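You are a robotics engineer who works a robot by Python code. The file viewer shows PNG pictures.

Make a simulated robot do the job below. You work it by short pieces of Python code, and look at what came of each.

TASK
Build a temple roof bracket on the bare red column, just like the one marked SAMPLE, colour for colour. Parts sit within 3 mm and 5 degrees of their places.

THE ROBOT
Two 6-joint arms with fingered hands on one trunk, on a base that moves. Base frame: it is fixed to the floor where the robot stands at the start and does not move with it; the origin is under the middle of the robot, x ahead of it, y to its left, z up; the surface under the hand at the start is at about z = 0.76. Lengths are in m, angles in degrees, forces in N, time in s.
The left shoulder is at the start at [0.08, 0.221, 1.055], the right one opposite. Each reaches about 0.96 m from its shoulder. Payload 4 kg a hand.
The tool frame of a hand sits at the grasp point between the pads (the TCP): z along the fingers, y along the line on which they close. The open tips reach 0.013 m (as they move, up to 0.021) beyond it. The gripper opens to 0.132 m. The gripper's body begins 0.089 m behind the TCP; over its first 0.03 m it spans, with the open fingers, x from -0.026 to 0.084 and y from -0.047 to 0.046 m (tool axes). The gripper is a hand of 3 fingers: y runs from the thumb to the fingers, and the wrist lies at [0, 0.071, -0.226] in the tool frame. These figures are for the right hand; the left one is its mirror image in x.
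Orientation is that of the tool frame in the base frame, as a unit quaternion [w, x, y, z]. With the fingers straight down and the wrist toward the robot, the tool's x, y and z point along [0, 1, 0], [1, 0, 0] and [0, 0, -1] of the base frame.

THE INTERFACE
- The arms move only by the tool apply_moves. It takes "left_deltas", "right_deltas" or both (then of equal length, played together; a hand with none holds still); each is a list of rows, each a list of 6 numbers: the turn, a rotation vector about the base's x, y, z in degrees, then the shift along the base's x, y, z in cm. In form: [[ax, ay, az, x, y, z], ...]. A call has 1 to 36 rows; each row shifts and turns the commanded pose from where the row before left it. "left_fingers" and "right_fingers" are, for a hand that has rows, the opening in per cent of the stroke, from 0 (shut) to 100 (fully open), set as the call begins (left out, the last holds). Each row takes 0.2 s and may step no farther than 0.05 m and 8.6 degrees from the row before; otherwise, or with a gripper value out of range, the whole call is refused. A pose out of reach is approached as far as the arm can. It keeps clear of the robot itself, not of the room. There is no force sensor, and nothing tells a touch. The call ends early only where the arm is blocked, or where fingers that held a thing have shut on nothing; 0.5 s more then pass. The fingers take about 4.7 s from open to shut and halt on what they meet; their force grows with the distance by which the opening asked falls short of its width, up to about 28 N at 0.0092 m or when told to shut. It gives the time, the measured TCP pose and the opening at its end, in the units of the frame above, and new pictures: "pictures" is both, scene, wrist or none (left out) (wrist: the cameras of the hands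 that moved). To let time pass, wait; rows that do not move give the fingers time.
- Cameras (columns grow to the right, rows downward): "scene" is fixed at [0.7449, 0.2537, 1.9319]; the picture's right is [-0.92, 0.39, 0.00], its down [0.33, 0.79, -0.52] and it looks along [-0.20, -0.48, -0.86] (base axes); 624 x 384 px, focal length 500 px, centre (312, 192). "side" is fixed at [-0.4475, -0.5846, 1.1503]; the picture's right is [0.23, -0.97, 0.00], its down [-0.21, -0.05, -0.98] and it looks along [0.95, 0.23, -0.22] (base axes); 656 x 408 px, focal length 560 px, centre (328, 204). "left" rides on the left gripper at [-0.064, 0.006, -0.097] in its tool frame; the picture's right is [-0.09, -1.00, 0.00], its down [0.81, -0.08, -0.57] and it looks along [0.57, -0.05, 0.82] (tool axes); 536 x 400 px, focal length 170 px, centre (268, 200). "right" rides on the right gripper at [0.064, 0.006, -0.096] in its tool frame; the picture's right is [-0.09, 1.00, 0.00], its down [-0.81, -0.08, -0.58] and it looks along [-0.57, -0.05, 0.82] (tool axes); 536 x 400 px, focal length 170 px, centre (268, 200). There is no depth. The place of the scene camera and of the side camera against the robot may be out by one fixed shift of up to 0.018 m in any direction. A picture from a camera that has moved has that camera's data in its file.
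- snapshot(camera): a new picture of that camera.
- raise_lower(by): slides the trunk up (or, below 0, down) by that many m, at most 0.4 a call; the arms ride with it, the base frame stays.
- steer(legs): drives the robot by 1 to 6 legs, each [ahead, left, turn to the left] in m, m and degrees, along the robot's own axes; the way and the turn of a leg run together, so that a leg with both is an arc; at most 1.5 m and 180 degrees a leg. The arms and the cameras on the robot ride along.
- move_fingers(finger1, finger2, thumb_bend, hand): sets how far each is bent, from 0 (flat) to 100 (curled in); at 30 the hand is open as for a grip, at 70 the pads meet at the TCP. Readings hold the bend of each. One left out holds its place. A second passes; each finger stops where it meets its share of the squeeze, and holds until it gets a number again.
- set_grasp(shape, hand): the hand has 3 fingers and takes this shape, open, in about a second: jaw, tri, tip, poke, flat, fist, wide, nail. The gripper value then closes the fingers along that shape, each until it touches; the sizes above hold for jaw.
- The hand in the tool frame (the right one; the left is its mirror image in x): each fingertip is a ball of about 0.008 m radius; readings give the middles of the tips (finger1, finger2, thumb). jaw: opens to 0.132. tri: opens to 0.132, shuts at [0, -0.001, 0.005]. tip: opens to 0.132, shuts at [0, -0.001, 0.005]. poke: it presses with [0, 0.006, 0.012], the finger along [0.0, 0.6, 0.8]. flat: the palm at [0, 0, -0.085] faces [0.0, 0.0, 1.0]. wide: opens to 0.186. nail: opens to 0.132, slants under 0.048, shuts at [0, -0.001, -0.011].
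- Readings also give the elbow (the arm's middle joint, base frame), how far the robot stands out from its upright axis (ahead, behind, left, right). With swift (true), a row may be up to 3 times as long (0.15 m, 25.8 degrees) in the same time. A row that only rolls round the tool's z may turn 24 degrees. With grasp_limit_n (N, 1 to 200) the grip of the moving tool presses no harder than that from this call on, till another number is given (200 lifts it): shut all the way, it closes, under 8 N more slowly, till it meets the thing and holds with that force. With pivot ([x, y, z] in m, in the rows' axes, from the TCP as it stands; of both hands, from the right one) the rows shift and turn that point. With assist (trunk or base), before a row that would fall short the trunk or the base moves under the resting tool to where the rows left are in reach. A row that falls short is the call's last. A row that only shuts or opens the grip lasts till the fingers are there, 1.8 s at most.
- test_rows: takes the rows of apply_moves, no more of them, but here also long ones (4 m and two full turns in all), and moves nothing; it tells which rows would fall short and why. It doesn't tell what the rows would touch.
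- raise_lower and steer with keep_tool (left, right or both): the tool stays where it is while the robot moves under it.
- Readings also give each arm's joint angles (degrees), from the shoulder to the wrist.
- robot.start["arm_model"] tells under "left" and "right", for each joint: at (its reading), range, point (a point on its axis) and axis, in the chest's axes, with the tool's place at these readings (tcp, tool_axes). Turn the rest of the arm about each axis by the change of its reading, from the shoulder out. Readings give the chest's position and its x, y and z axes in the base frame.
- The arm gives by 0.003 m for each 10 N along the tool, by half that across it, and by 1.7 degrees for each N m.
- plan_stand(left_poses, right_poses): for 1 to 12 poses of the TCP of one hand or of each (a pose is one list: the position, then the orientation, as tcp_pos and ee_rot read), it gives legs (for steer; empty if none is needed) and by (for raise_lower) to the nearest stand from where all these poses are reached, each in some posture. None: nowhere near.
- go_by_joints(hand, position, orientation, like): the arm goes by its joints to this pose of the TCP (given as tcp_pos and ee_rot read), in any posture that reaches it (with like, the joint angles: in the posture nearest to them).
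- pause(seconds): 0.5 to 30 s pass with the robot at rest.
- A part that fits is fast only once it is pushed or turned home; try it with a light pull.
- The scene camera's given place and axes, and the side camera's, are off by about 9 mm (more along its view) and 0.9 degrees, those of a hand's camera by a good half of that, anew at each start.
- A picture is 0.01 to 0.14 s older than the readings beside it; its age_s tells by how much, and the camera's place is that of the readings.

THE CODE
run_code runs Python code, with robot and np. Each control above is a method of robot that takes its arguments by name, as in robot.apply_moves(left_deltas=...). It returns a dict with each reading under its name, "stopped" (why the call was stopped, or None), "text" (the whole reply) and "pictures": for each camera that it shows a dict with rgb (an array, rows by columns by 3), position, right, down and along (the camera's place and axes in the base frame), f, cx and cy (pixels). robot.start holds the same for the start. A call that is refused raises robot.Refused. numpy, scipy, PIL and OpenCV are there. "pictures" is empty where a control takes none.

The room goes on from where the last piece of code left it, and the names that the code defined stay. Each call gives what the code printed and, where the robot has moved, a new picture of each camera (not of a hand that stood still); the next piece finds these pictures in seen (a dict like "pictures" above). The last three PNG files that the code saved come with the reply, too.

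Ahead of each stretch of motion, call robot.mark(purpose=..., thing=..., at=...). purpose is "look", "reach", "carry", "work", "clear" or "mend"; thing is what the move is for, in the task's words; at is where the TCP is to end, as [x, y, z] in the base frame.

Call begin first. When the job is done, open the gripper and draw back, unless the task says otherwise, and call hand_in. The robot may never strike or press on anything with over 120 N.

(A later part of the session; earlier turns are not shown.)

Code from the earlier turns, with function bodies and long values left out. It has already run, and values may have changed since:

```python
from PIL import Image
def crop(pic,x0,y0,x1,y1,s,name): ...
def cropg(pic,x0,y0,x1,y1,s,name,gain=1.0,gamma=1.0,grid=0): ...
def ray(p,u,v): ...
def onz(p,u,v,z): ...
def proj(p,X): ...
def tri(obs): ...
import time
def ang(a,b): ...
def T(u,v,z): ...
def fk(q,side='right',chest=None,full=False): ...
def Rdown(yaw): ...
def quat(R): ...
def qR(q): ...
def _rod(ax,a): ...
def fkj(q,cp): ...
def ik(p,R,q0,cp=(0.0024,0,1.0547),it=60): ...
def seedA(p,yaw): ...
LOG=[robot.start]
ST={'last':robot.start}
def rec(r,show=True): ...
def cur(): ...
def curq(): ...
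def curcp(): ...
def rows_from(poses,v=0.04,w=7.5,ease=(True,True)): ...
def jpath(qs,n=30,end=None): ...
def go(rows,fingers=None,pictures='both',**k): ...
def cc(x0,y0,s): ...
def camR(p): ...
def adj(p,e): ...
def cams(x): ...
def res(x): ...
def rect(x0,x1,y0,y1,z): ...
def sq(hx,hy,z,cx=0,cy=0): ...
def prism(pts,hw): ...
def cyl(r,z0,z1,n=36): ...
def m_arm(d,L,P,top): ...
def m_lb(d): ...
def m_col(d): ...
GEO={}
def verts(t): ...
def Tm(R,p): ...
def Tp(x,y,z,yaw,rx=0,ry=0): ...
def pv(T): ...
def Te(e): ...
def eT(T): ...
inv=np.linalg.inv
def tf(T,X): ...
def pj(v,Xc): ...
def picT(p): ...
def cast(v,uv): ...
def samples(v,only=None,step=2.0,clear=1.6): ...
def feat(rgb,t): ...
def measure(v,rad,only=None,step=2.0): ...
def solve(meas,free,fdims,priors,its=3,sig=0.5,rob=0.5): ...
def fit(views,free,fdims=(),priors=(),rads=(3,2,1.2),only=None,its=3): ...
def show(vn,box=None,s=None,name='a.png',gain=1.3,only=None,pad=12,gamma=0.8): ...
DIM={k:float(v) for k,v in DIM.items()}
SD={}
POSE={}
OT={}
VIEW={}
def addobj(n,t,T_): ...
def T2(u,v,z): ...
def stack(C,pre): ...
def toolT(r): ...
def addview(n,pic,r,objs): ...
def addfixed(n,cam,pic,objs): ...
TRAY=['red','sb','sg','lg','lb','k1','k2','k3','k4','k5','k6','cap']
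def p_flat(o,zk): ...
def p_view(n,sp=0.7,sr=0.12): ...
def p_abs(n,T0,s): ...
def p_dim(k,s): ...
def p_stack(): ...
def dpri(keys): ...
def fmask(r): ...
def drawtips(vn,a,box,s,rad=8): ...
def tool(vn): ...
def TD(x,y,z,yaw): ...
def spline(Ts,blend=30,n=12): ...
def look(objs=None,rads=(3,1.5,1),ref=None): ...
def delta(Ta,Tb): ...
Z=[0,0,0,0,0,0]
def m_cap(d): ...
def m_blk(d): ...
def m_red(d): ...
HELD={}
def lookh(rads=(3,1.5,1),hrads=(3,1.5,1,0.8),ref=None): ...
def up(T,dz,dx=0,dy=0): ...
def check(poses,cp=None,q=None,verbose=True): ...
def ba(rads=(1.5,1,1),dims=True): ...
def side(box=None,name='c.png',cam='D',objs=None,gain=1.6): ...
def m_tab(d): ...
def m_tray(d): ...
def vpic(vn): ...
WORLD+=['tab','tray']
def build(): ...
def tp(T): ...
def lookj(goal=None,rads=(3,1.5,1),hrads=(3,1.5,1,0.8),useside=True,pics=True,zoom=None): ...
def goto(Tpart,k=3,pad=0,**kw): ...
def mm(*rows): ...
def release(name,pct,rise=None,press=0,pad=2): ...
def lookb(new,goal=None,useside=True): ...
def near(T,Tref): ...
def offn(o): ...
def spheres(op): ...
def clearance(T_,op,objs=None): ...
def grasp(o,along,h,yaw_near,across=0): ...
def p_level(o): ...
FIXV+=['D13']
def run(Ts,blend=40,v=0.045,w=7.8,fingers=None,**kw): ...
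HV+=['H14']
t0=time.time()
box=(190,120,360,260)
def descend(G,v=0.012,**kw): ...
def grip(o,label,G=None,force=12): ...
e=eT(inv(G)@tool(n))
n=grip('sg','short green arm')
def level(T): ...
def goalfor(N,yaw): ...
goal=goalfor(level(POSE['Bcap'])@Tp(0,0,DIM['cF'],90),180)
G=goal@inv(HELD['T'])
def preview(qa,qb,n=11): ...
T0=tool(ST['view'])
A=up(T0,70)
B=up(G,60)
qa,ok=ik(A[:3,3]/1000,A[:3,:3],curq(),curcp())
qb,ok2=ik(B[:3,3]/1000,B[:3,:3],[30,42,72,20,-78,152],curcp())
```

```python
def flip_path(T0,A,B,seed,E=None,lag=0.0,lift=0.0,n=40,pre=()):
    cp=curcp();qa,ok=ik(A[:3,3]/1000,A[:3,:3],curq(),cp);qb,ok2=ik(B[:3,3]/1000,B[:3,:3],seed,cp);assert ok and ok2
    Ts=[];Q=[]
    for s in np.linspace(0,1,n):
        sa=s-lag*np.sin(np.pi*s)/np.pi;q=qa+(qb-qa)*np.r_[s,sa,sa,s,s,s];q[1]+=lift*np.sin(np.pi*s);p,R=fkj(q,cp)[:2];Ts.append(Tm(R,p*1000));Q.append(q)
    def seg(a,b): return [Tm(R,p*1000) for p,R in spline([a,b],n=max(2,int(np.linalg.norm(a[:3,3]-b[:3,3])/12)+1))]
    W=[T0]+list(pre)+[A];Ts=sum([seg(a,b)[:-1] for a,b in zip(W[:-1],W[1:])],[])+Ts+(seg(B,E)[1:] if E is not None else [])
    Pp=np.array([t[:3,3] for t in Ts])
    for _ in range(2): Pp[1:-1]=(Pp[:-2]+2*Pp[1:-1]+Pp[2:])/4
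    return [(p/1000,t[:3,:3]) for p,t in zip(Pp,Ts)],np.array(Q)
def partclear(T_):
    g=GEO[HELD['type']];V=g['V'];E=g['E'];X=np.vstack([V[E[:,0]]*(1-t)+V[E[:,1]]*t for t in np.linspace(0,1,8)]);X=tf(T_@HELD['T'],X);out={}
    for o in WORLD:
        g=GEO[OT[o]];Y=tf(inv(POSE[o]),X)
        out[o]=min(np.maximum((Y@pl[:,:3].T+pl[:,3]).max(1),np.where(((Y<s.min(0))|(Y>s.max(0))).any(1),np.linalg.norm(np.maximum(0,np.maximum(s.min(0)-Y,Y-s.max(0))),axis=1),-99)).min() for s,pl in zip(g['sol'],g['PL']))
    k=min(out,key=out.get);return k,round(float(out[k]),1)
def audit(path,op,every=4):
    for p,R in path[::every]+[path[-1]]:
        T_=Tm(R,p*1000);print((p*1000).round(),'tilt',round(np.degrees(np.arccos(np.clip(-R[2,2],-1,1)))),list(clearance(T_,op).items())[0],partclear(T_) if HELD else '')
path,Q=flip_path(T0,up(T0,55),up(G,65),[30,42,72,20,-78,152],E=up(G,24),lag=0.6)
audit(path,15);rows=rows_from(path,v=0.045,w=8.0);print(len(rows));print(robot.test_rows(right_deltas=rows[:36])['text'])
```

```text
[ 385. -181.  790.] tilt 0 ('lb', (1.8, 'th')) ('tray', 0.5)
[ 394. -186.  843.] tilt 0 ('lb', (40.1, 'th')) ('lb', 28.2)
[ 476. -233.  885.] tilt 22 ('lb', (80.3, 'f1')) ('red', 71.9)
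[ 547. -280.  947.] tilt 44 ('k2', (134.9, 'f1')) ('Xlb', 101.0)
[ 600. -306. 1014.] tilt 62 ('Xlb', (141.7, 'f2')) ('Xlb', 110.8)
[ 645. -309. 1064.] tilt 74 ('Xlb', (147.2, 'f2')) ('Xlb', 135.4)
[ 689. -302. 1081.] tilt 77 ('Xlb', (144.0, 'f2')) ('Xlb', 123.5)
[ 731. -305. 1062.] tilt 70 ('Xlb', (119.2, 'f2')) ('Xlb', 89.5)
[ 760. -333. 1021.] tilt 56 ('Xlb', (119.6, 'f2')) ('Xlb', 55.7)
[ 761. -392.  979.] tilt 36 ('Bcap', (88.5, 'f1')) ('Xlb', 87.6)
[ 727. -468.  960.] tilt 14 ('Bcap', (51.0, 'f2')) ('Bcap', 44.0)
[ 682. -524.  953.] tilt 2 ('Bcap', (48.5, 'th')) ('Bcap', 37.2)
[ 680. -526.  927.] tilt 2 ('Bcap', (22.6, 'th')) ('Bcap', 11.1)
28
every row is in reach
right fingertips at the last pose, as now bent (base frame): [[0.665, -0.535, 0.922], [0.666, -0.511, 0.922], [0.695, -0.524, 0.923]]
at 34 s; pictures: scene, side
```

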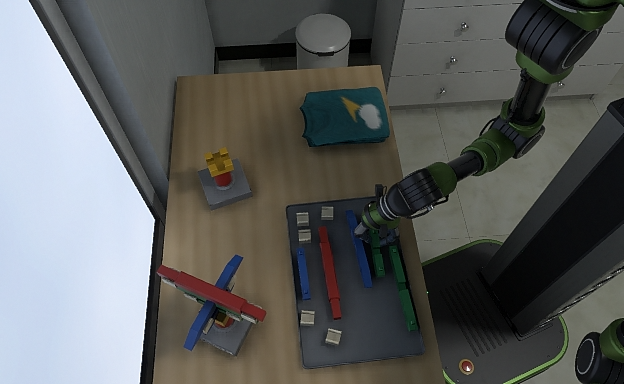

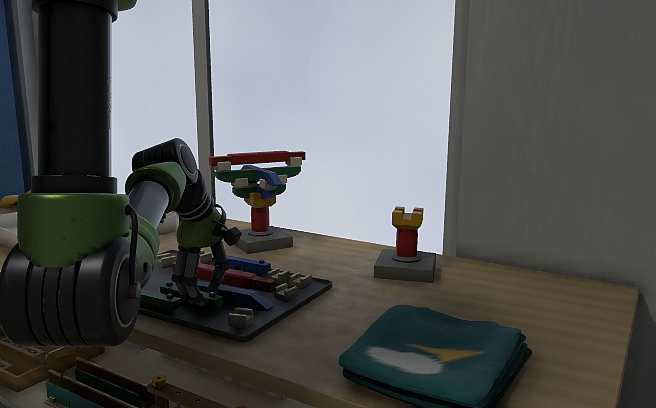

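```python
def flip_path(T0,A,B,seed,E=None,lag=0.0,lift=0.0,lead=0.0,n=40,pre=(),q0=None):
    cp=curcp();qa,ok=ik(A[:3,3]/1000,A[:3,:3],curq() if q0 is None else q0,cp);qb,ok2=ik(B[:3,3]/1000,B[:3,:3],seed,cp);print('from',qa.round(),'to',qb.round());assert ok and ok2
    Ts=[];Q=[]
    for s in np.linspace(0,1,n):
        sa=s-lag*np.sin(np.pi*s)/np.pi;s1=s+lead*np.sin(np.pi*s)/np.pi;q=qa+(qb-qa)*np.r_[s1,sa,sa,s,s,s];q[1]+=lift*np.sin(np.pi*s);p,R=fkj(q,cp)[:2];Ts.append(Tm(R,p*1000));Q.append(q)
    def seg(a,b): return [Tm(R,p*1000) for p,R in spline([a,b],n=max(2,int(np.linalg.norm(a[:3,3]-b[:3,3])/12)+1))]
    W=[T0]+list(pre)+[A];Ts=sum([seg(a,b)[:-1] for a,b in zip(W[:-1],W[1:]) if np.abs(a-b).max()>1e-6],[])+Ts+(seg(B,E)[1:] if E is not None else [])
    Pp=np.array([t[:3,3] for t in Ts])
    for _ in range(2): Pp[1:-1]=(Pp[:-2]+2*Pp[1:-1]+Pp[2:])/4
    return [(p/1000,t[:3,:3]) for p,t in zip(Pp,Ts)],np.array(Q)
def minclear(path,op,skip=(4,4)):
    best={}
    for p,R in path[skip[0]:len(path)-skip[1]]:
        T_=Tm(R,p*1000)
        for o,(d,nm) in clearance(T_,op).items(): best[o]=min(best.get(o,(1e9,'')),(d,nm))
        if HELD: o,d=partclear(T_);best[o]=min(best.get(o,(1e9,'')),(d,'part'))
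    best=sorted(best.items(),key=lambda kv:kv[1][0]);print(best[:5],[b for b in best if b[0][0]=='X'][:1]);return best
def fly(path,fingers=None,v=0.045,w=8.0,**kw):
    rows=rows_from(path,v=v,w=w);t=robot.test_rows(right_deltas=rows[:36])['text'];print(len(rows),t.split('\n')[0]);assert t.startswith('every'),t
    return go(rows,fingers=fingers,**kw)
path,Q=flip_path(T0,up(T0,55),up(G,65),[30,42,72,20,-78,152],E=up(G,25),lag=0.4,lead=0.7)
b=minclear(path,15);assert b[0][1][0]>20
robot.mark(purpose='carry',thing='short green arm',at=list(G[:3,3]/1000))
r=fly(path);n=lookj(goal);show(n,name='c.png');
```

```text
from [-14. -17. 135. 160.  83.  29.] to [ 30.  46.  70.  18. -82. 154.]
[('lb', (27.8, 'part')), ('Bcap', (44.4, 'part')), ('lg', (47.9, 'f2')), ('tray', (65.0, 'f1')), ('tab', (68.6, 'f1'))] [('Xlb', (106.3, 'part'))]
28 every row is in reach
#17 t 40.5 stopped None tcp [0.6806, -0.5235, 0.9268] rot [-0.009, -0.702, 0.712, 0.017] open 0.0157 q [29.6, 43.1, 0.0, 68.5, 18.2, -78.1, 152.9] chest [0.004, 0.0004, 1.3143] ['scene', 'right']
H17 tool [ 680.96 -524.    928.44  179.29   -0.61   -2.18] vs reading [ 0.47 -0.3  -1.65 -0.07  0.03 -0.09] sd [0.16 0.14 0.13 0.02 0.02 0.02]
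{'red': (33, 0.16), 'sb': (52, 0.1), 'k5': (16, 0.16), 'k6': (16, 0.25), 'col': (137, 0.17), 'Xcol': (112, 0.08), 'Xcap': (43, 0.16), 'Xsg': (15, 0.19), 'Xsb': (16, 0.12), 'Xkb': (10, 0.06), 'Xkd': (17, 0.1), 'Xlb': (19, 0.26), 'tab': (69, 0.16), 'tray': (23, 0.2), 'Bcap': (49, 0.11), 'sg@17': (200, 0.12)}
slip in hand [ 0.19 -0.21 -0.91  0.18  0.39  0.1 ] sd [0.22 0.2  0.23 0.45 0.18 0.06] part [ 680.81 -491.61  903.04   89.64    0.22    0.54]
off goal (hand only) [ 1.66 -0.74 24.31  0.22  0.54  0.06]
off goal (joint)     [ 1.44 -0.77 24.68  0.11  0.71  0.06] sd [0.15 0.22 0.13 0.44 0.12 0.06] (90, 0.16) tool [ 680.93 -523.99  928.49  179.29   -0.6    -2.18]
at 41 s; pictures: scene, right, side, a.png, b.png, c.png
```

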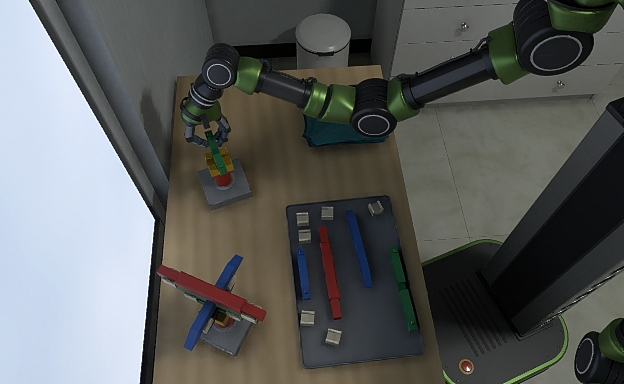

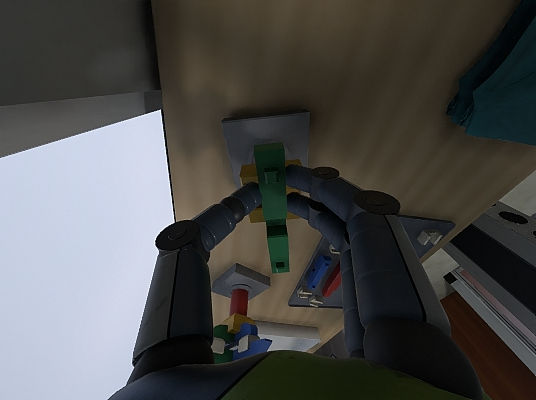

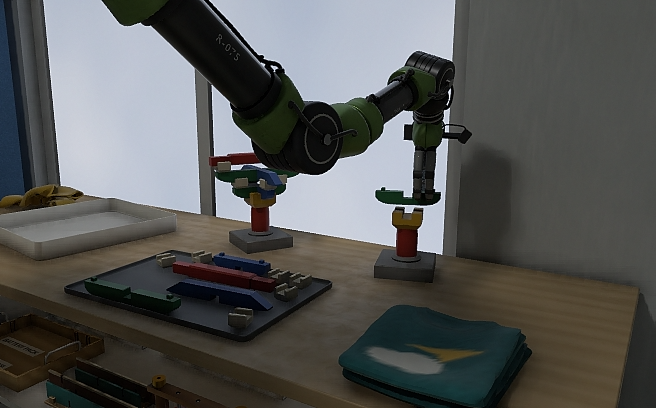

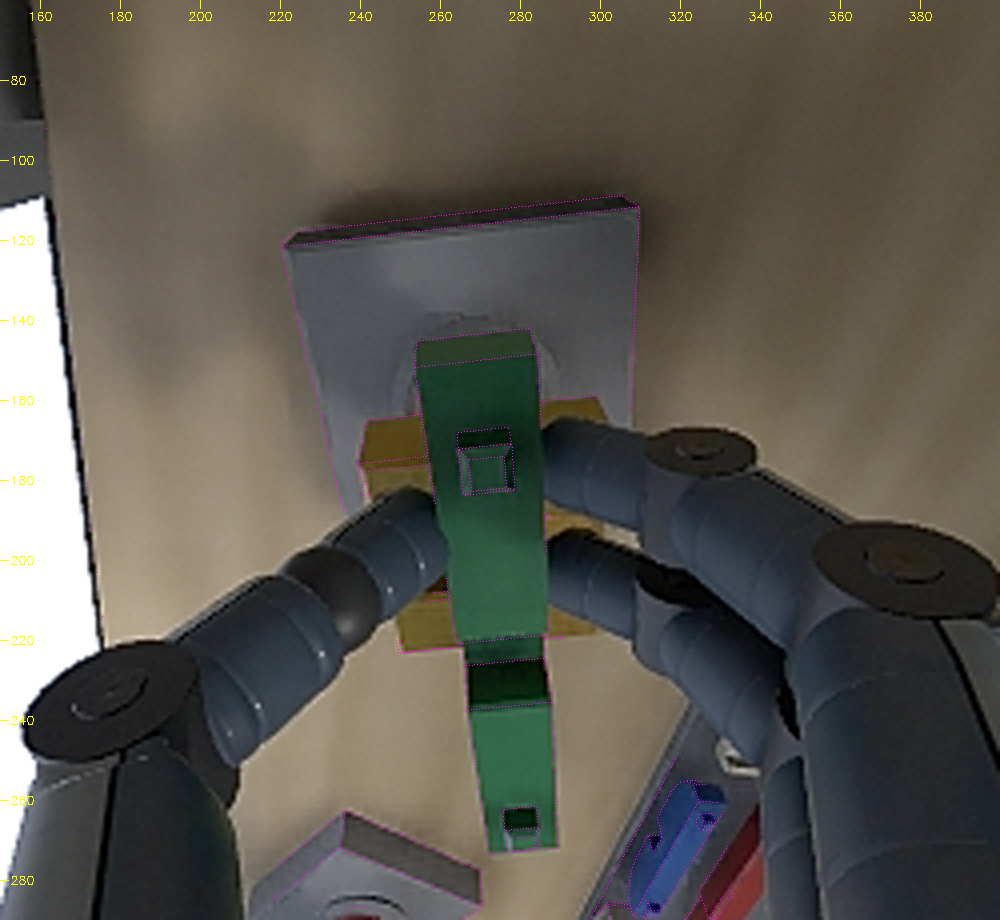

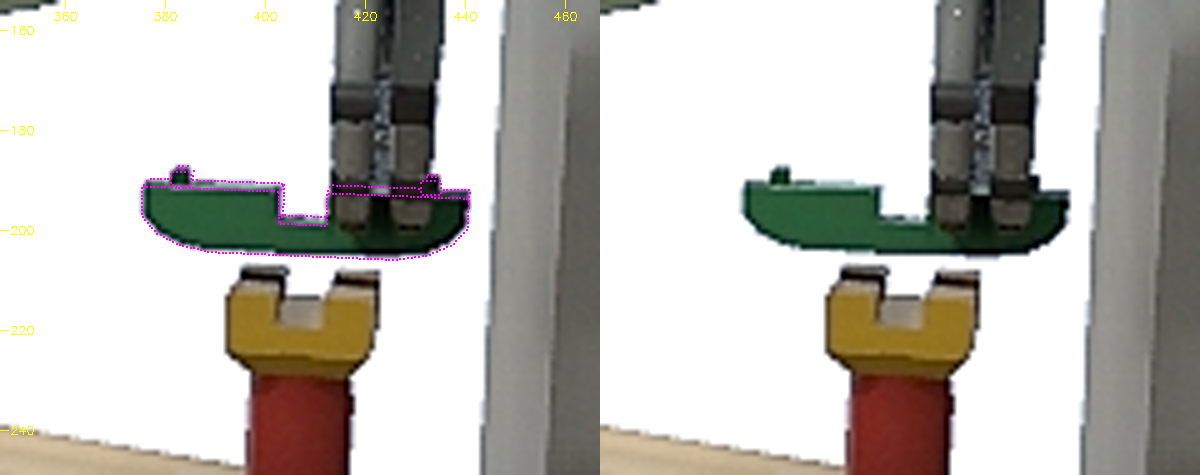

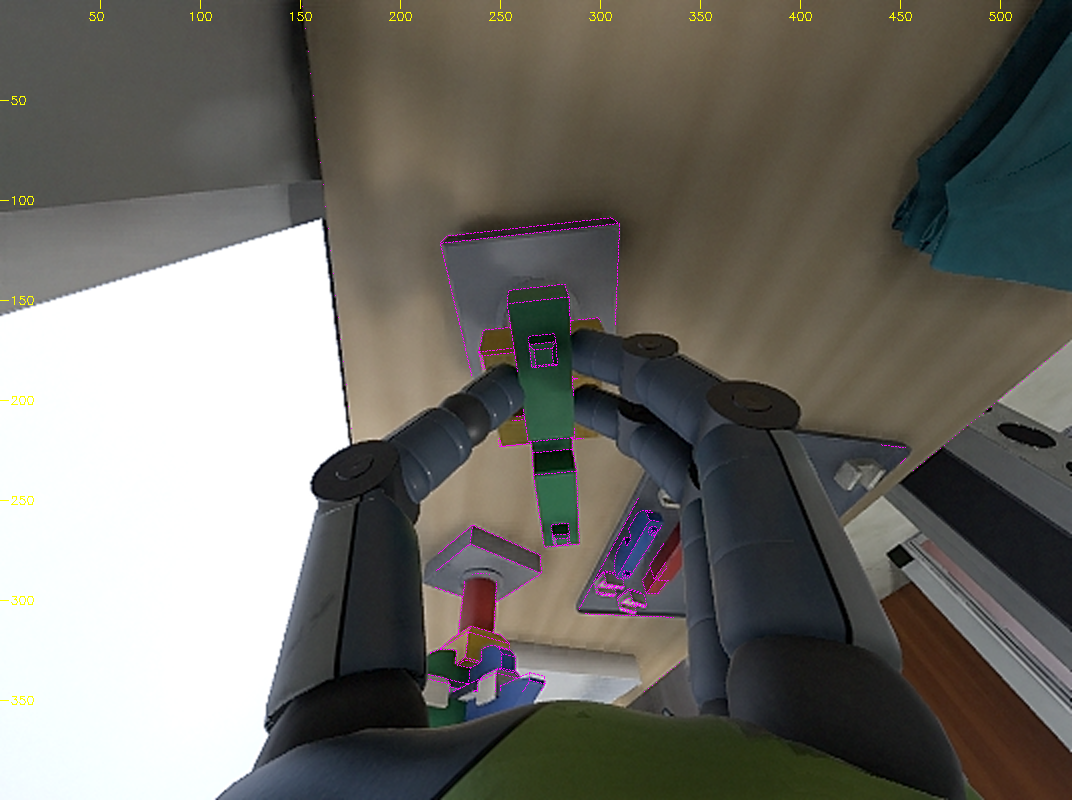

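```python
VIEW['D17']['skip'].remove('Bcap');HV+=['H17'];FIXV+=['D17'];st=ba();print(offn('Bcap'))
goal=goalfor(level(POSE['Bcap'])@Tp(0,0,DIM['cF'],90),180);print(eT(inv(goal)@POSE[HELD['obj']]))
goto(up(goal,15),2);n=lookj(goal)
```

```text
{'cW': 58.23, 'cB': 42.6, 'cT': 9.87, 'cF': 22.2, 'cH': 35.12, 'cS': 18.94, 'cC': 1.42, 'cCz': 1.44, 'aW': 18.24, 'aH': 26.0, 'aN': 19.35, 'aD': 13.2, 'az1': 13.92, 'ax2': 5.9, 'az2': 7.05, 'ax3': 15.08, 'az3': 2.48, 'ax4': 28.25, 'pW': 8.03, 'pC': 1.31, 'pH': 6.95, 'sL': 130.2, 'sP': 50.01, 'gL': 210.02, 'gP': 89.94, 'bT': 147.98, 'bL': 216.24, 'bZ': 5.75, 'kL': 30.25, 'kW': 30.16, 'kT': 5.01, 'kF': 14.18, 'kH': 23.11, 'kS': 18.89, 'kC': 1.35, 'kCz': 1.4, 'kI': 3.96, 'rM': 148.35, 'rL': 236.25, 'rH': 23.38, 'rE': 19.46, 'rZ': -0.16, 'rW': 26.22, 'rw': 18.38, 'oW': 116.49, 'oP': 26.1, 'oD': 30.0, 'oE': 4.4, 'oR': 21.23, 'oH': 96.12, 'tW': 14.43, 'tH': 9.38, 'tC': 1.04, 'ztray': 764.94, 'ztab': 760.82, 'bias_h': -0.1, 'bias_h_k': -0.02, 'bias_h_o': -0.03, 'bias_f': -0.09, 'bias_f_k': 0.02, 'bias_f_o': -0.01, 'rC': 3.0, 'TD': 643.56, 'yL': 416.74, 'yW': 277.23, 'yH': 12.63, 'yT': 3.0}
HE [-3.4067  1.5127 -4.7231  0.2553  0.017  -0.0268] [0.3156 0.7927 0.9978 0.0394 0.0485 0.0573] col [ 680.5529 -492.9697  760.8149   -0.6425   -0.0074    0.0049]
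[-0.77 -0.21 -0.15  0.01  0.01  0.23]
[ 1.4484 -0.7689 24.6129  0.0987  0.7164  0.052 ]
step [  0.72  -0.1   -0.05  -0.85  -1.75 -10.01]
#18 t 41.3 stopped None tcp [0.6803, -0.5256, 0.9184] rot [-0.005, -0.703, 0.711, 0.019] open 0.0157 q [29.9, 42.8, 0.0, 67.3, 18.9, -76.8, 152.3] chest [0.004, 0.0003, 1.3143] ['scene', 'right']
H18 tool [ 680.52 -525.15  918.08  179.35   -1.05   -2.03] vs reading [-0.44 -0.23  0.32 -0.08  0.07  0.02] sd [0.17 0.13 0.14 0.02 0.02 0.02]
{'red': (29, 0.16), 'sb': (53, 0.1), 'k5': (17, 0.16), 'k6': (15, 0.25), 'col': (133, 0.16), 'Xcol': (112, 0.09), 'Xcap': (42, 0.17), 'Xsg': (13, 0.08), 'Xsb': (14, 0.23), 'Xkb': (7, 0.07), 'Xkd': (18, 0.11), 'Xlb': (9, 0.4), 'tab': (44, 0.11), 'tray': (22, 0.26), 'Bcap': (54, 0.18), 'sg@18': (200, 0.13)}
slip in hand [ 0.08  0.1  -0.15  0.24 -0.05 -0.  ] sd [0.22 0.22 0.23 0.5  0.18 0.06] part [ 680.35 -492.96  893.31   89.68    0.19    0.2 ]
off goal (hand only) [ 0.2  -0.56 14.32  0.19  0.2   0.1 ]
off goal (joint)     [ 0.09 -0.64 14.46  0.01  0.31  0.1 ] sd [0.15 0.25 0.13 0.48 0.13 0.06] (86, 0.14) tool [ 680.52 -525.15  918.09  179.35   -1.05   -2.03]
at 41 s; pictures: scene, right, side, a.png, b.png
```

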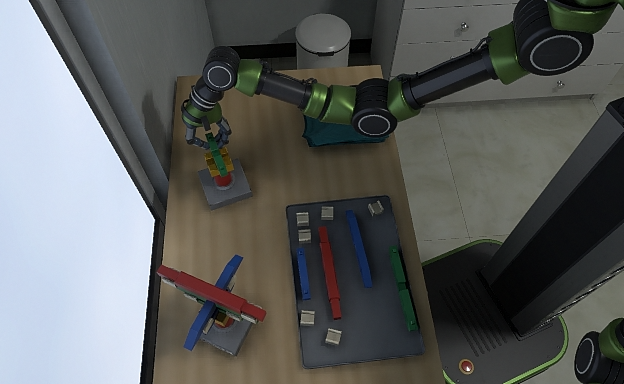

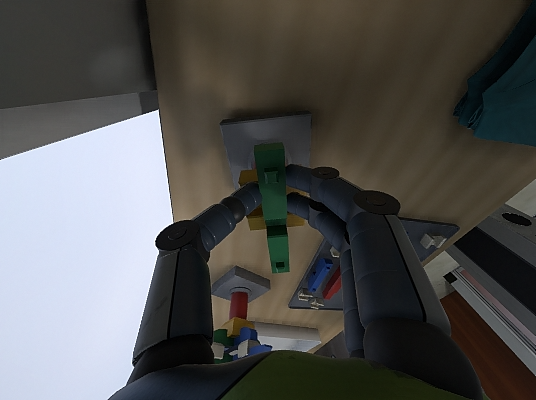

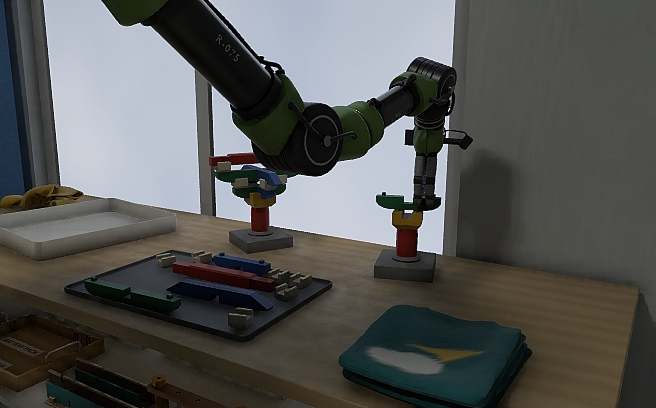

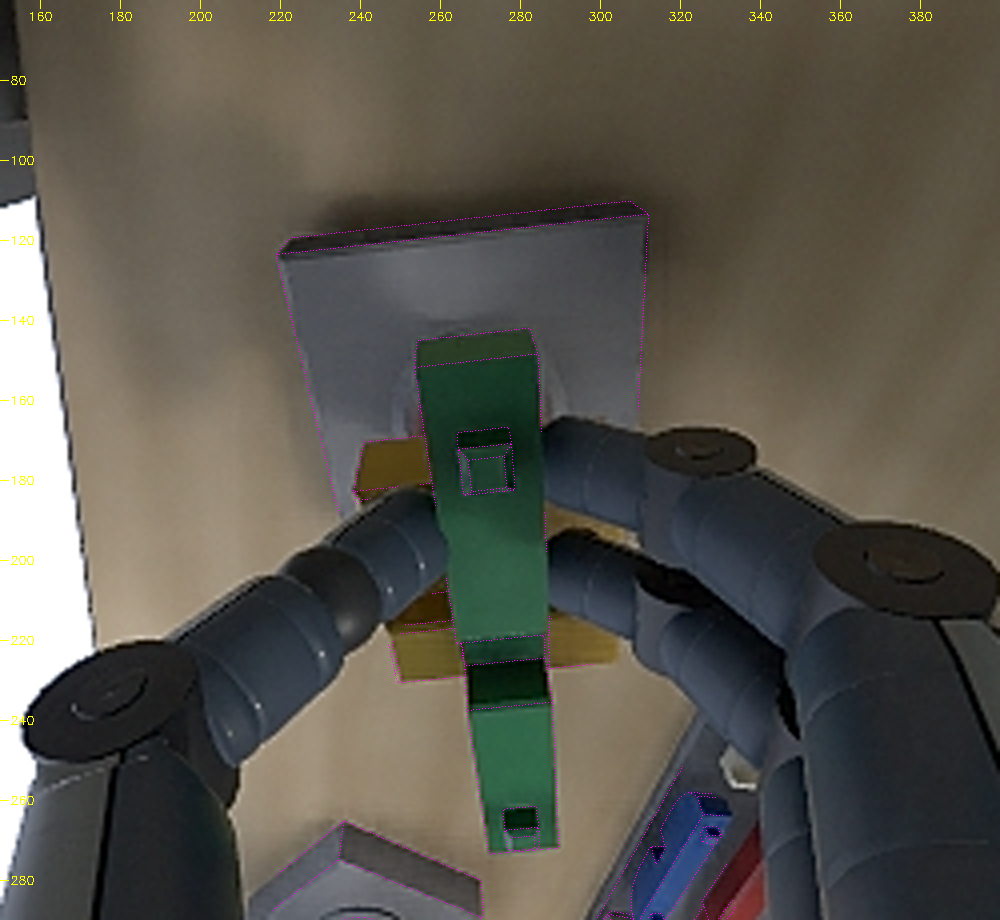

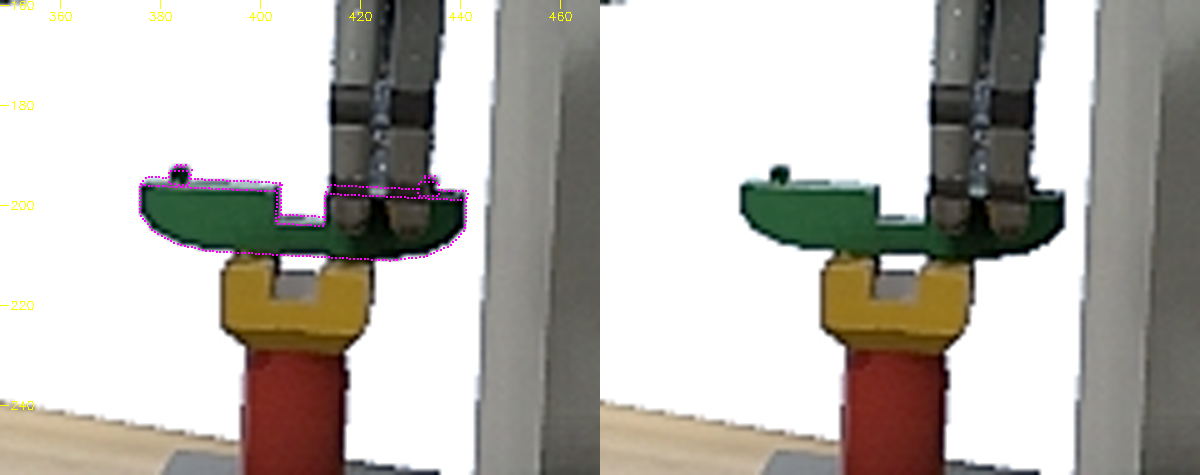

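```python
r=go(mm((-0.4,0,-1.5),(0,0,-3),(0,0,-4),(0,0,-3.8),(0,0,-2)));n=lookj(goal);print(r['right_fingertips'])
```

```text
#19 t 42.6 stopped None tcp [0.6797, -0.5257, 0.9053] rot [-0.005, -0.703, 0.711, 0.019] open 0.0157 q [30.0, 42.1, 0.0, 66.3, 19.1, -75.1, 151.7] chest [0.0036, 0.0007, 1.3144] ['scene', 'right']
H19 tool [ 679.73 -525.58  905.39  179.33   -1.03   -1.92] vs reading [-0.12 -0.03 -0.09  0.04  0.09  0.04] sd [0.15 0.11 0.13 0.02 0.02 0.02]
{'red': (27, 0.12), 'sb': (55, 0.11), 'k5': (16, 0.2), 'k6': (16, 0.23), 'col': (137, 0.12), 'Xcol': (110, 0.1), 'Xcap': (46, 0.16), 'Xsg': (4, 0.25), 'Xsb': (12, 0.15), 'tab': (35, 0.1), 'tray': (22, 0.26), 'Bcap': (71, 0.21), 'sg@19': (200, 0.12)}
slip in hand [ 0.24 -0.12 -0.02  0.09 -0.34 -0.22] sd [0.21 0.23 0.22 0.5  0.17 0.06] part [ 679.82 -493.27  880.72   89.43   -0.01   -0.02]
off goal (hand only) [-0.11 -0.03  1.74 -0.01 -0.02 -0.15]
off goal (joint)     [-0.29 -0.18  1.98 -0.32  0.13 -0.16] sd [0.14 0.23 0.13 0.47 0.13 0.06] (78, 0.15) tool [ 679.74 -525.58  905.41  179.33   -1.03   -1.92]
[[0.0125, 0.0141, 0.005], [-0.0113, 0.0145, 0.0057], [-0.0001, -0.0148, 0.0029]]
at 43 s; pictures: scene, right, side, a.png, b.png
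```

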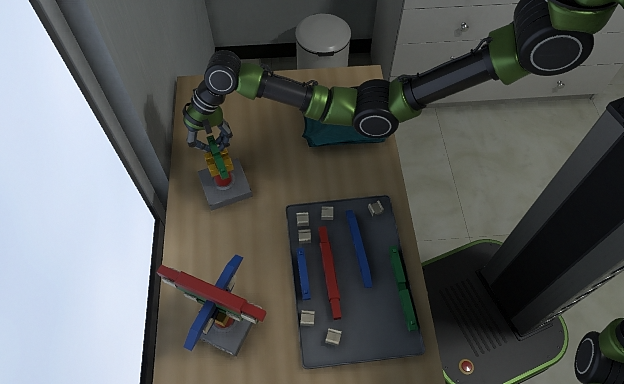

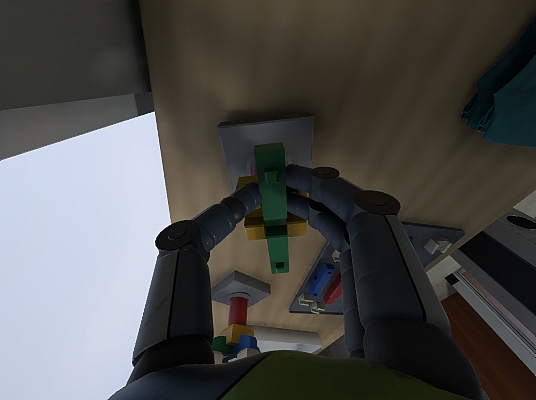

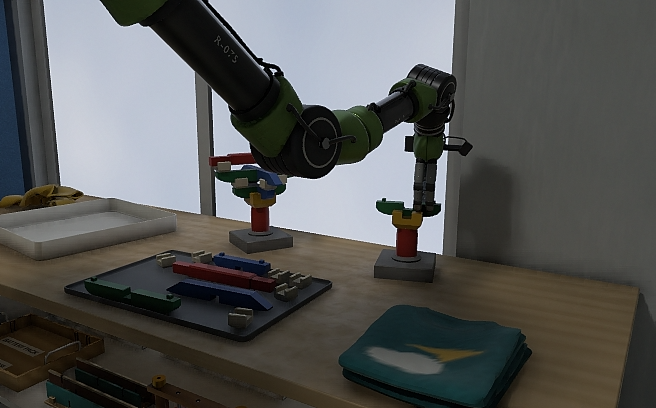

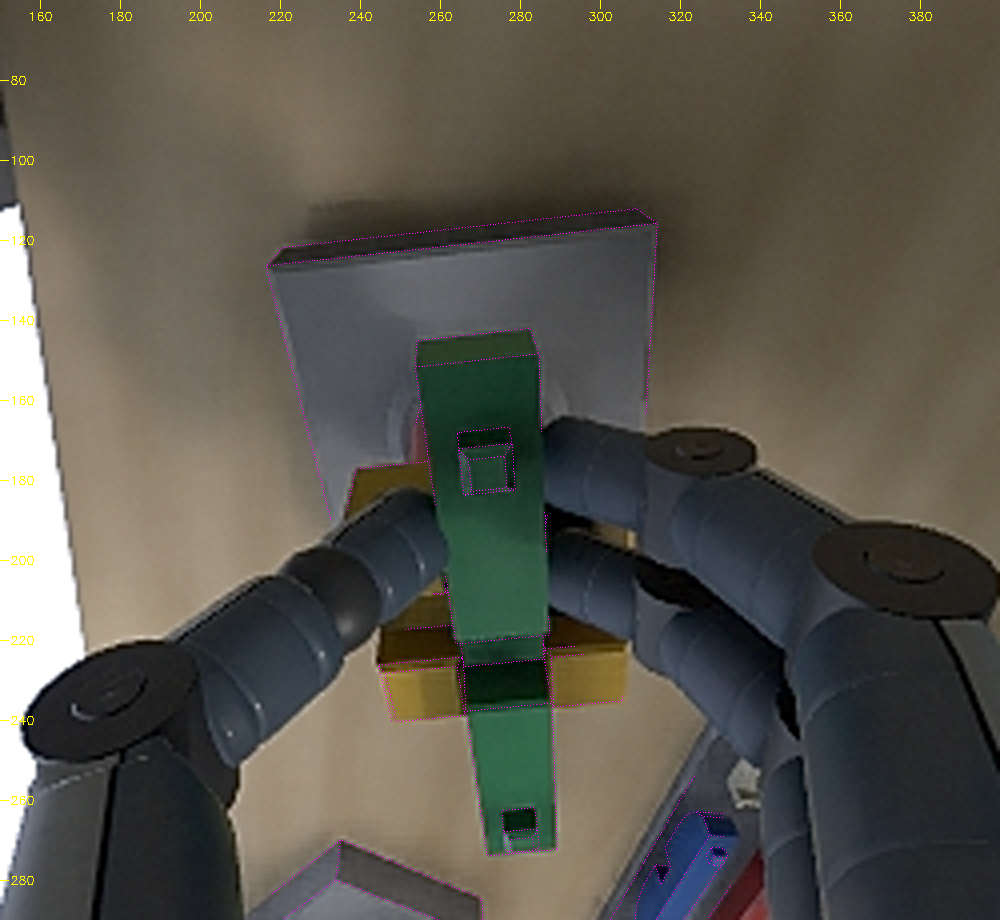

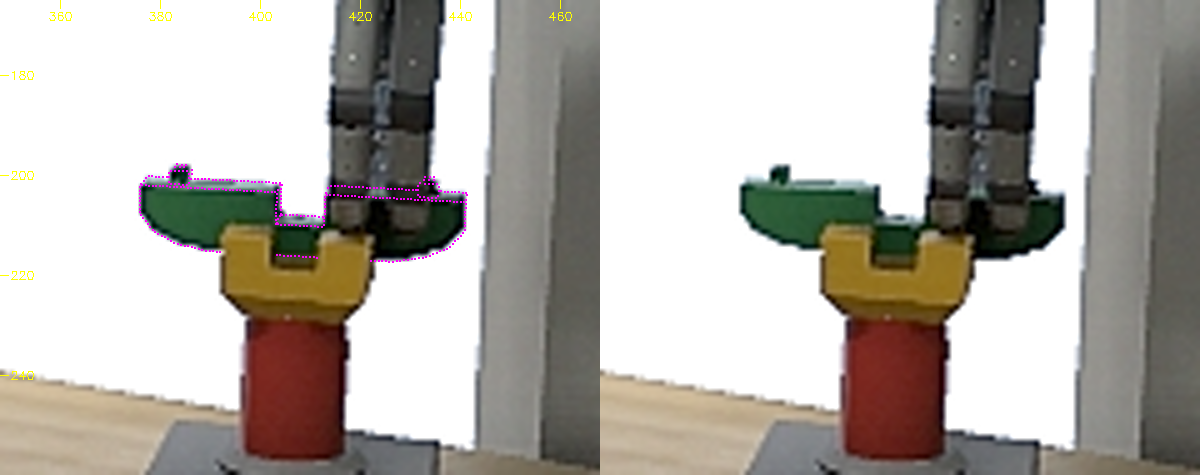

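```python
r=release('Bsg',23,rise=32,press=1.2,pad=1);n=lookb(['Bsg','Bcap'])
print('sg in cap',eT(inv(POSE['Bcap']@Tp(0,0,DIM['cF'],90))@POSE['Bsg']))
```

```text
#20 t 42.9 stopped None tcp [0.6798, -0.5258, 0.9051] rot [-0.005, -0.703, 0.711, 0.018] open 0.0159 q [30.0, 42.1, 0.0, 66.2, 19.1, -75.0, 151.7] chest [0.0036, 0.0008, 1.3144] []
#21 t 45.1 stopped None tcp [0.6792, -0.5254, 0.9336] rot [-0.005, -0.703, 0.711, 0.019] open 0.03 q [29.9, 43.4, 0.0, 69.0, 18.7, -78.9, 153.1] chest [0.004, 0.0004, 1.3143] ['scene', 'right']
H21 tool [ 679.38 -525.04  934.25  179.27   -1.05   -2.01] vs reading [-0.37 -0.16 -0.65 -0.05  0.07  0.1 ] sd [0.21 0.19 0.14 0.03 0.03 0.02]
{'red': (73, 0.15), 'sb': (59, 0.15), 'k2': (6, 0.14), 'k5': (16, 0.13), 'k6': (17, 0.29), 'col': (135, 0.18), 'Xcol': (124, 0.1), 'Xcap': (39, 0.16), 'Xsg': (15, 0.15), 'Xsb': (16, 0.24), 'Xkb': (12, 0.09), 'Xkd': (24, 0.15), 'Xlg': (1, 0.15), 'Xlb': (24, 0.13), 'tab': (73, 0.13), 'tray': (24, 0.16)}
Bsg moved [ 0.55  0.26 -1.96  0.19 -0.12 -0.79] off nominal [-0.84  0.04 -0.13  0.   -0.13 -0.72] sd [0.16 0.27 0.14 0.51 0.15 0.07] (206, 0.13) (81, 0.15)
Bcap moved [-0.41  0.14  0.05 -0.01  0.56  0.02] off nominal [-1.18 -0.07 -0.1  -0.    0.57  0.25] sd [0.4  0.25 0.25 0.3  0.57 0.37] (100, 0.12) (55, 0.14)
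tool [ 679.39 -525.03  934.27  179.27   -1.05   -2.  ]
sg in cap [ 0.1087 -0.1161 -0.0274 -0.7053 -0.0077 -0.9658]
at 45 s; pictures: scene, right, side, a.png, b.png
```

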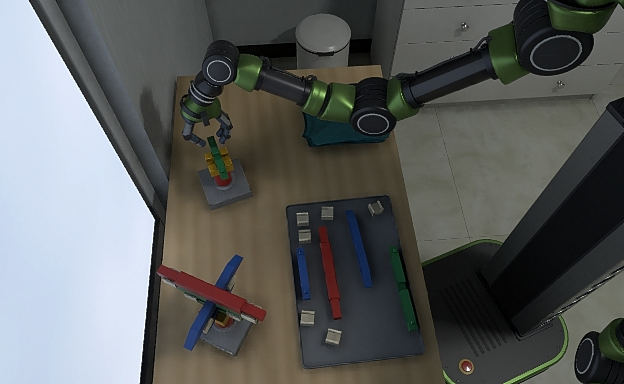

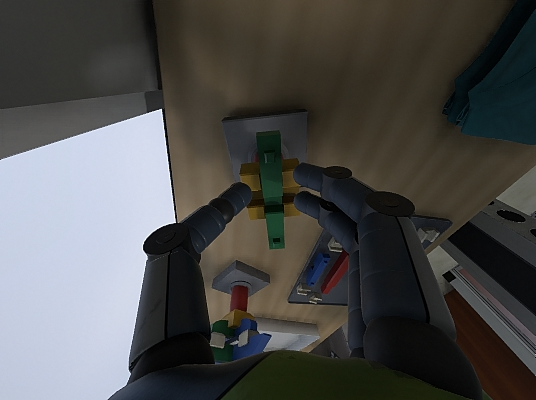

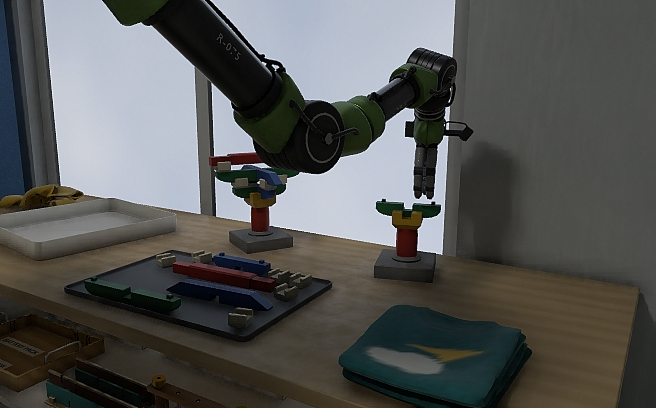

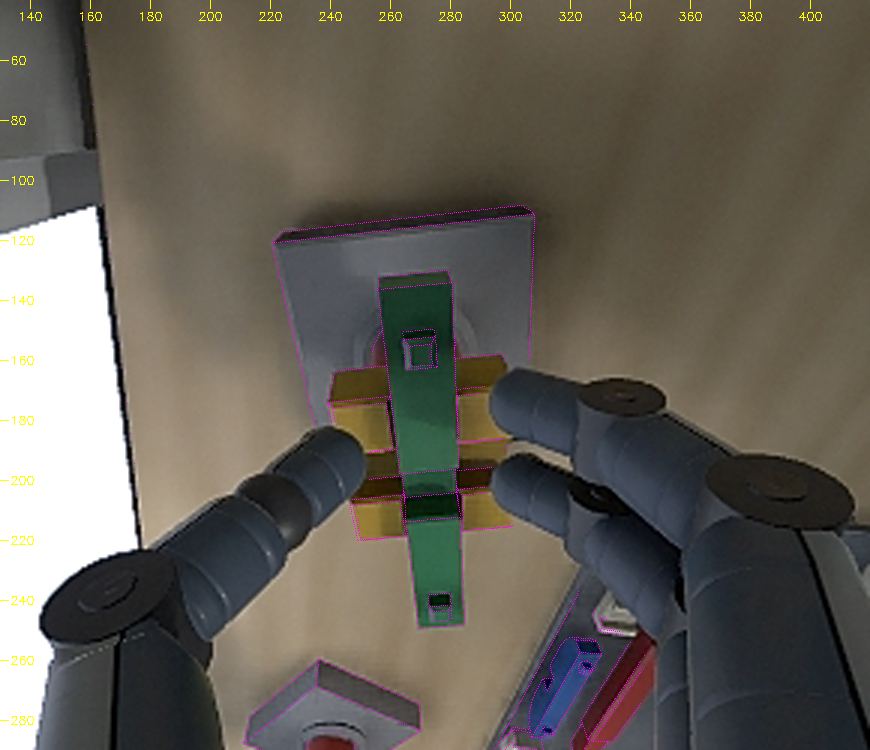

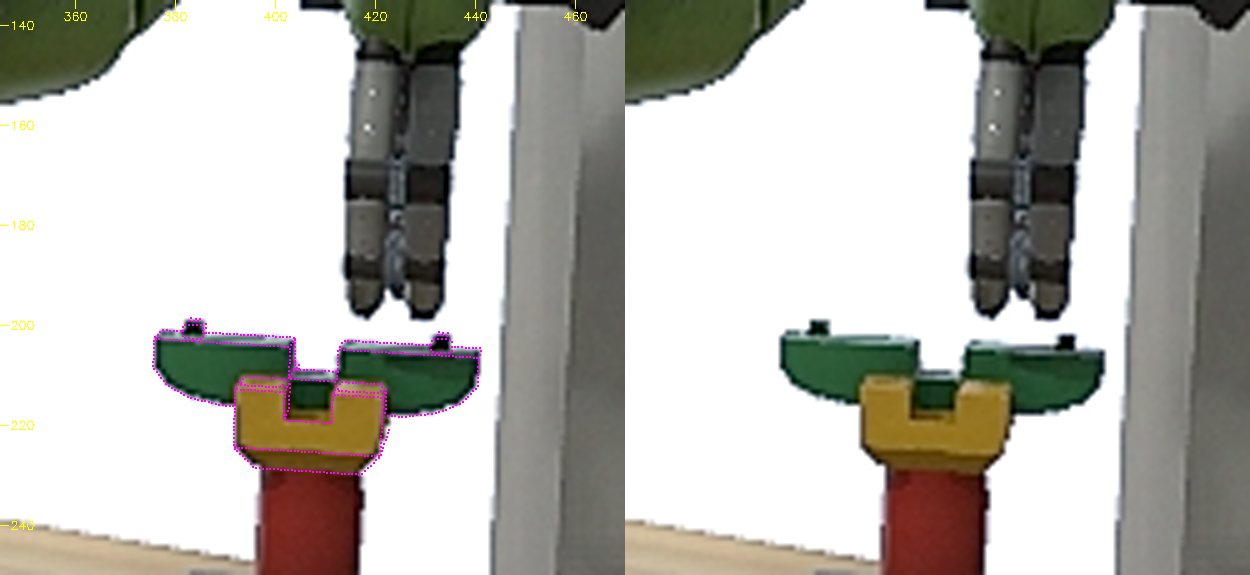

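```python
def relevel(objs,views):
    fit(views,objs,[],[p_level(o) for o in objs]+[p_abs(o,POSE[o],[1,1,1,9,9,1]) for o in objs],only=objs,rads=(1.2,1))
    for o in objs: print(o,offn(o))
relevel(['Bcap','Bsg'],['H21','D21'])
def ikT(T_,seed): q,ok=ik(T_[:3,3]/1000,T_[:3,:3],seed,curcp());return q.round(),ok
for o,y in [('k4',178),('k1',-110),('k3',-115),('k5',-118),('k6',-128),('k2',70),('k3',65)]:
    G=grasp(o,0,15,y);sd=seedA(G[:3,3]/1000,y);print(o,tp(G)[:4],ikT(G,sd),ikT(up(G,50),sd),clearance(G,37))
for s in (1,-1):
    G=TD(680,-493+50*s,925,179);print(ikT(G,curq()),ikT(up(G,40),curq()))
```

```text
Bcap [-0.86 -0.15  0.04  0.01 -0.   -0.05]
Bsg [-0.9   0.05 -0.16  0.01 -0.01 -0.72]
k4 [ 340.08 -263.68  784.64  177.81] (array([ 12., -29., 132.,   7., -64., 169.]), True) (array([ 12., -27., 140.,   7., -73., 170.]), True) {'k4': (3.7, 'f1'), 'tray': (5.4, 'f2'), 'tab': (10.7, 'f1'), 'lb': (10.9, 'th'), 'k3': (60.9, 'th')}
k1 [ 528.5  -308.65  784.61 -109.36] (array([  20.,   11.,   94.,   41., -102.,  100.]), True) (array([  20.,   13.,  100.,   43., -108.,  105.]), True) {'k2': (-6.4, 'th'), 'k1': (3.7, 'f1'), 'tray': (7.0, 'f1'), 'tab': (10.8, 'f2'), 'red': (30.6, 'th')}
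k3 [ 462.58 -300.16  784.63 -114.79] (array([  22.,    1.,  107.,   41., -102.,  104.]), True) (array([  22.,    3.,  114.,   42., -108.,  109.]), True) {'red': (1.5, 'th'), 'tray': (1.8, 'f1'), 'k3': (3.7, 'th'), 'tab': (10.8, 'f2'), 'lb': (29.4, 'f2')}
k5 [ 617.25  -65.15  784.62 -117.75] (array([-11.,  21.,  81.,  31., -76., 128.]), True) (array([-11.,  22.,  87.,  31., -83., 132.]), True) {'sb': (-3.6, 'f1'), 'k5': (3.7, 'th'), 'tray': (5.8, 'f1'), 'tab': (11.0, 'f2'), 'Xlg': (24.7, 'cam')}
k6 [ 579.7    -2.18  784.62 -128.42] (array([-20.,  16.,  88.,  21., -70., 147.]), True) (array([-20.,  18.,  94.,  20., -77., 150.]), True) {'red': (-0.1, 'f1'), 'k6': (3.7, 'th'), 'tray': (7.1, 'f1'), 'tab': (11.0, 'f2'), 'k5': (32.4, 'f1')}
k2 [ 542.59 -261.4   784.58   70.78] (array([  -3.,   17.,   87.,  -41., -115.,  -82.]), True) (array([  -3.,   18.,   93.,  -44., -115.,  -88.]), False) {'sb': (-7.2, 'f2'), 'k1': (-6.4, 'th'), 'k2': (3.7, 'f2'), 'tray': (7.0, 'f2'), 'tab': (10.8, 'f1')}
k3 [ 462.58 -300.16  784.63   65.21] (array([   2.,    5.,  102.,  -42., -115.,  -84.]), False) (array([   2.,    7.,  108.,  -46., -115.,  -91.]), False) {'red': (1.3, 'f2'), 'k3': (3.7, 'f1'), 'tray': (3.7, 'th'), 'tab': (10.8, 'f1'), 'k2': (24.3, 'f2')}
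(array([ 23.,  35.,  81.,  14., -79., 160.]), True) (array([ 23.,  38.,  84.,  14., -84., 162.]), True)
(array([ 31.,  43.,  67.,  19., -75., 151.]), True) (array([ 31.,  45.,  70.,  19., -80., 152.]), True)
at 45 s; pictures: none, as the robot has not moved
```

```python
G=grasp('k4',0,15,178)
robot.mark(purpose='reach',thing='cream bearing block',at=list(G[:3,3]/1000))
T0=tool(ST['view']);A=up(G,80,10,-10)@Tp(0,0,0,-2)
r=run([T0,up(T0,12,-50,30),A,up(G,22)],blend=45,fingers=29)
def hover(o,G,rads=(2,1)):
    n=look();P0=POSE[o].copy()
    fit([n],[o],[],[p_flat(o,'ztray'),p_abs(o,P0,[2,2,2,2,2,3])],only=[o],rads=rads);print('part update',eT(inv(P0)@POSE[o]).round(2))
    G=POSE[o]@inv(P0)@G;print('tool in grasp frame',eT(inv(G)@tool(n)).round(2),ST['last']['right_fingertips']);show(n);return G
G=hover('k4',G)
```

```text
bad 0 of 56 min [ 12. -29.  69.   7. -93. 153.] max [ 30.  43. 141.  18. -68. 170.] end [ 12. -29. 136.   7. -68. 170.]
13 every row is in reach
#22 t 48.8 stopped None tcp [0.3395, -0.2641, 0.8102] rot [0.002, -0.693, 0.721, 0.0] open 0.0379 q [12.6, -28.2, 0.0, 136.1, 7.4, -68.5, 169.4] chest [0.0015, 0.0006, 1.3149] ['scene', 'right']
H22 tool [ 340.54 -264.27  810.19  177.86   -0.18    0.05] vs reading [ 0.13 -1.05  0.01 -0.11 -0.02 -0.13] sd [0.06 0.07 0.06 0.02 0.02 0.01]
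{'red': (128, 0.18), 'sb': (175, 0.08), 'lg': (134, 0.24), 'lb': (152, 0.18), 'k1': (229, 0.1), 'k2': (201, 0.14), 'k3': (235, 0.1), 'k4': (120, 0.14), 'k5': (2, 0.47), 'Xcol': (90, 0.08), 'tray': (200, 0.37)}
part update [ 0.07  0.02 -0.01 -0.   -0.    0.12]
tool in grasp frame [  0.65  -0.51 -25.56   0.05  -0.18   0.08] [[0.0119, 0.027, 0.0056], [-0.0119, 0.0276, 0.0045], [-0.0001, -0.029, 0.0037]]
at 49 s; pictures: scene, right, side, a.png
```

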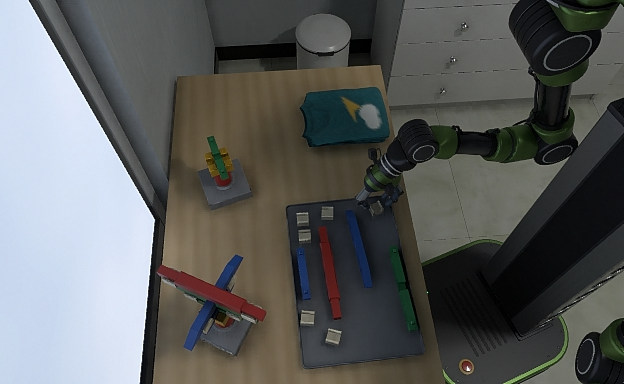

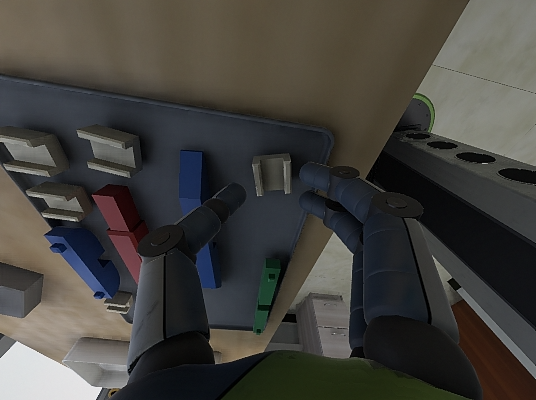

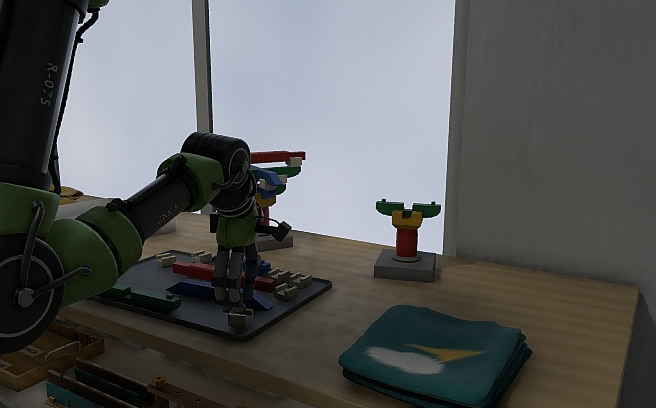

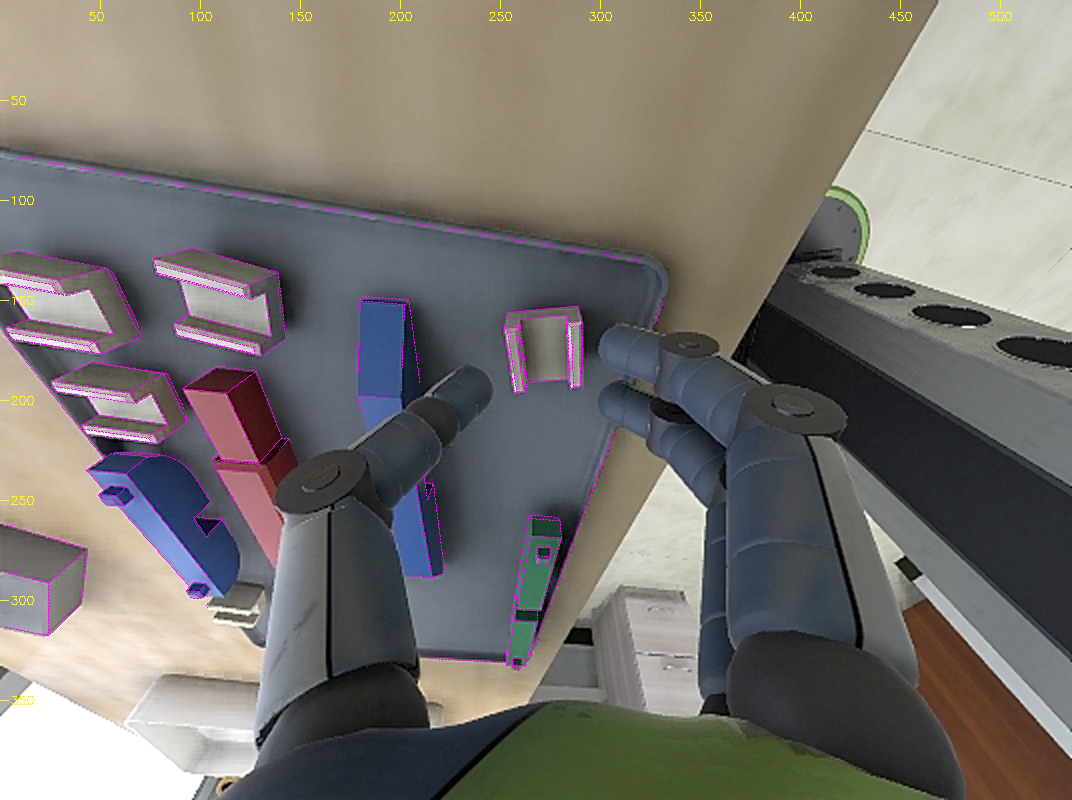

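```python
r=descend(G);n=look();e=eT(inv(G)@tool(n));print(e)
assert np.abs(e[:3]).max()<3
n=grip('k4','cream bearing block',G if np.abs(e[:2]).max()>1.0 else None,force=10)
```

```text
#23 t 50.0 stopped None tcp [0.3377, -0.2635, 0.7808] rot [0.001, -0.694, 0.72, 0.001] open 0.0379 q [12.5, -29.4, 0.0, 132.1, 7.7, -63.2, 168.7] chest [0.0015, 0.0006, 1.3149] ['scene', 'right']
H23 tool [ 337.73 -263.18  781.41  177.87   -0.17    0.03] vs reading [-0.32 -0.02 -0.61  0.03 -0.01  0.02] sd [0.05 0.05 0.05 0.02 0.02 0.01]
{'red': (183, 0.21), 'sb': (252, 0.09), 'lg': (119, 0.13), 'lb': (103, 0.17), 'k1': (68, 0.12), 'k2': (190, 0.14), 'k3': (287, 0.12), 'k4': (167, 0.15), 'k5': (10, 0.22), 'Xcol': (44, 0.1), 'tray': (179, 0.57)}
[-0.3403  2.3421  3.2197  0.0245 -0.1724  0.0697]
Traceback (most recent call last):
  File "code35", line 3, in <module>
    assert np.abs(e[:3]).max()<3
           ^^^^^^^^^^^^^^^^^^^^^
AssertionError
at 50 s; pictures: scene, right, side
```

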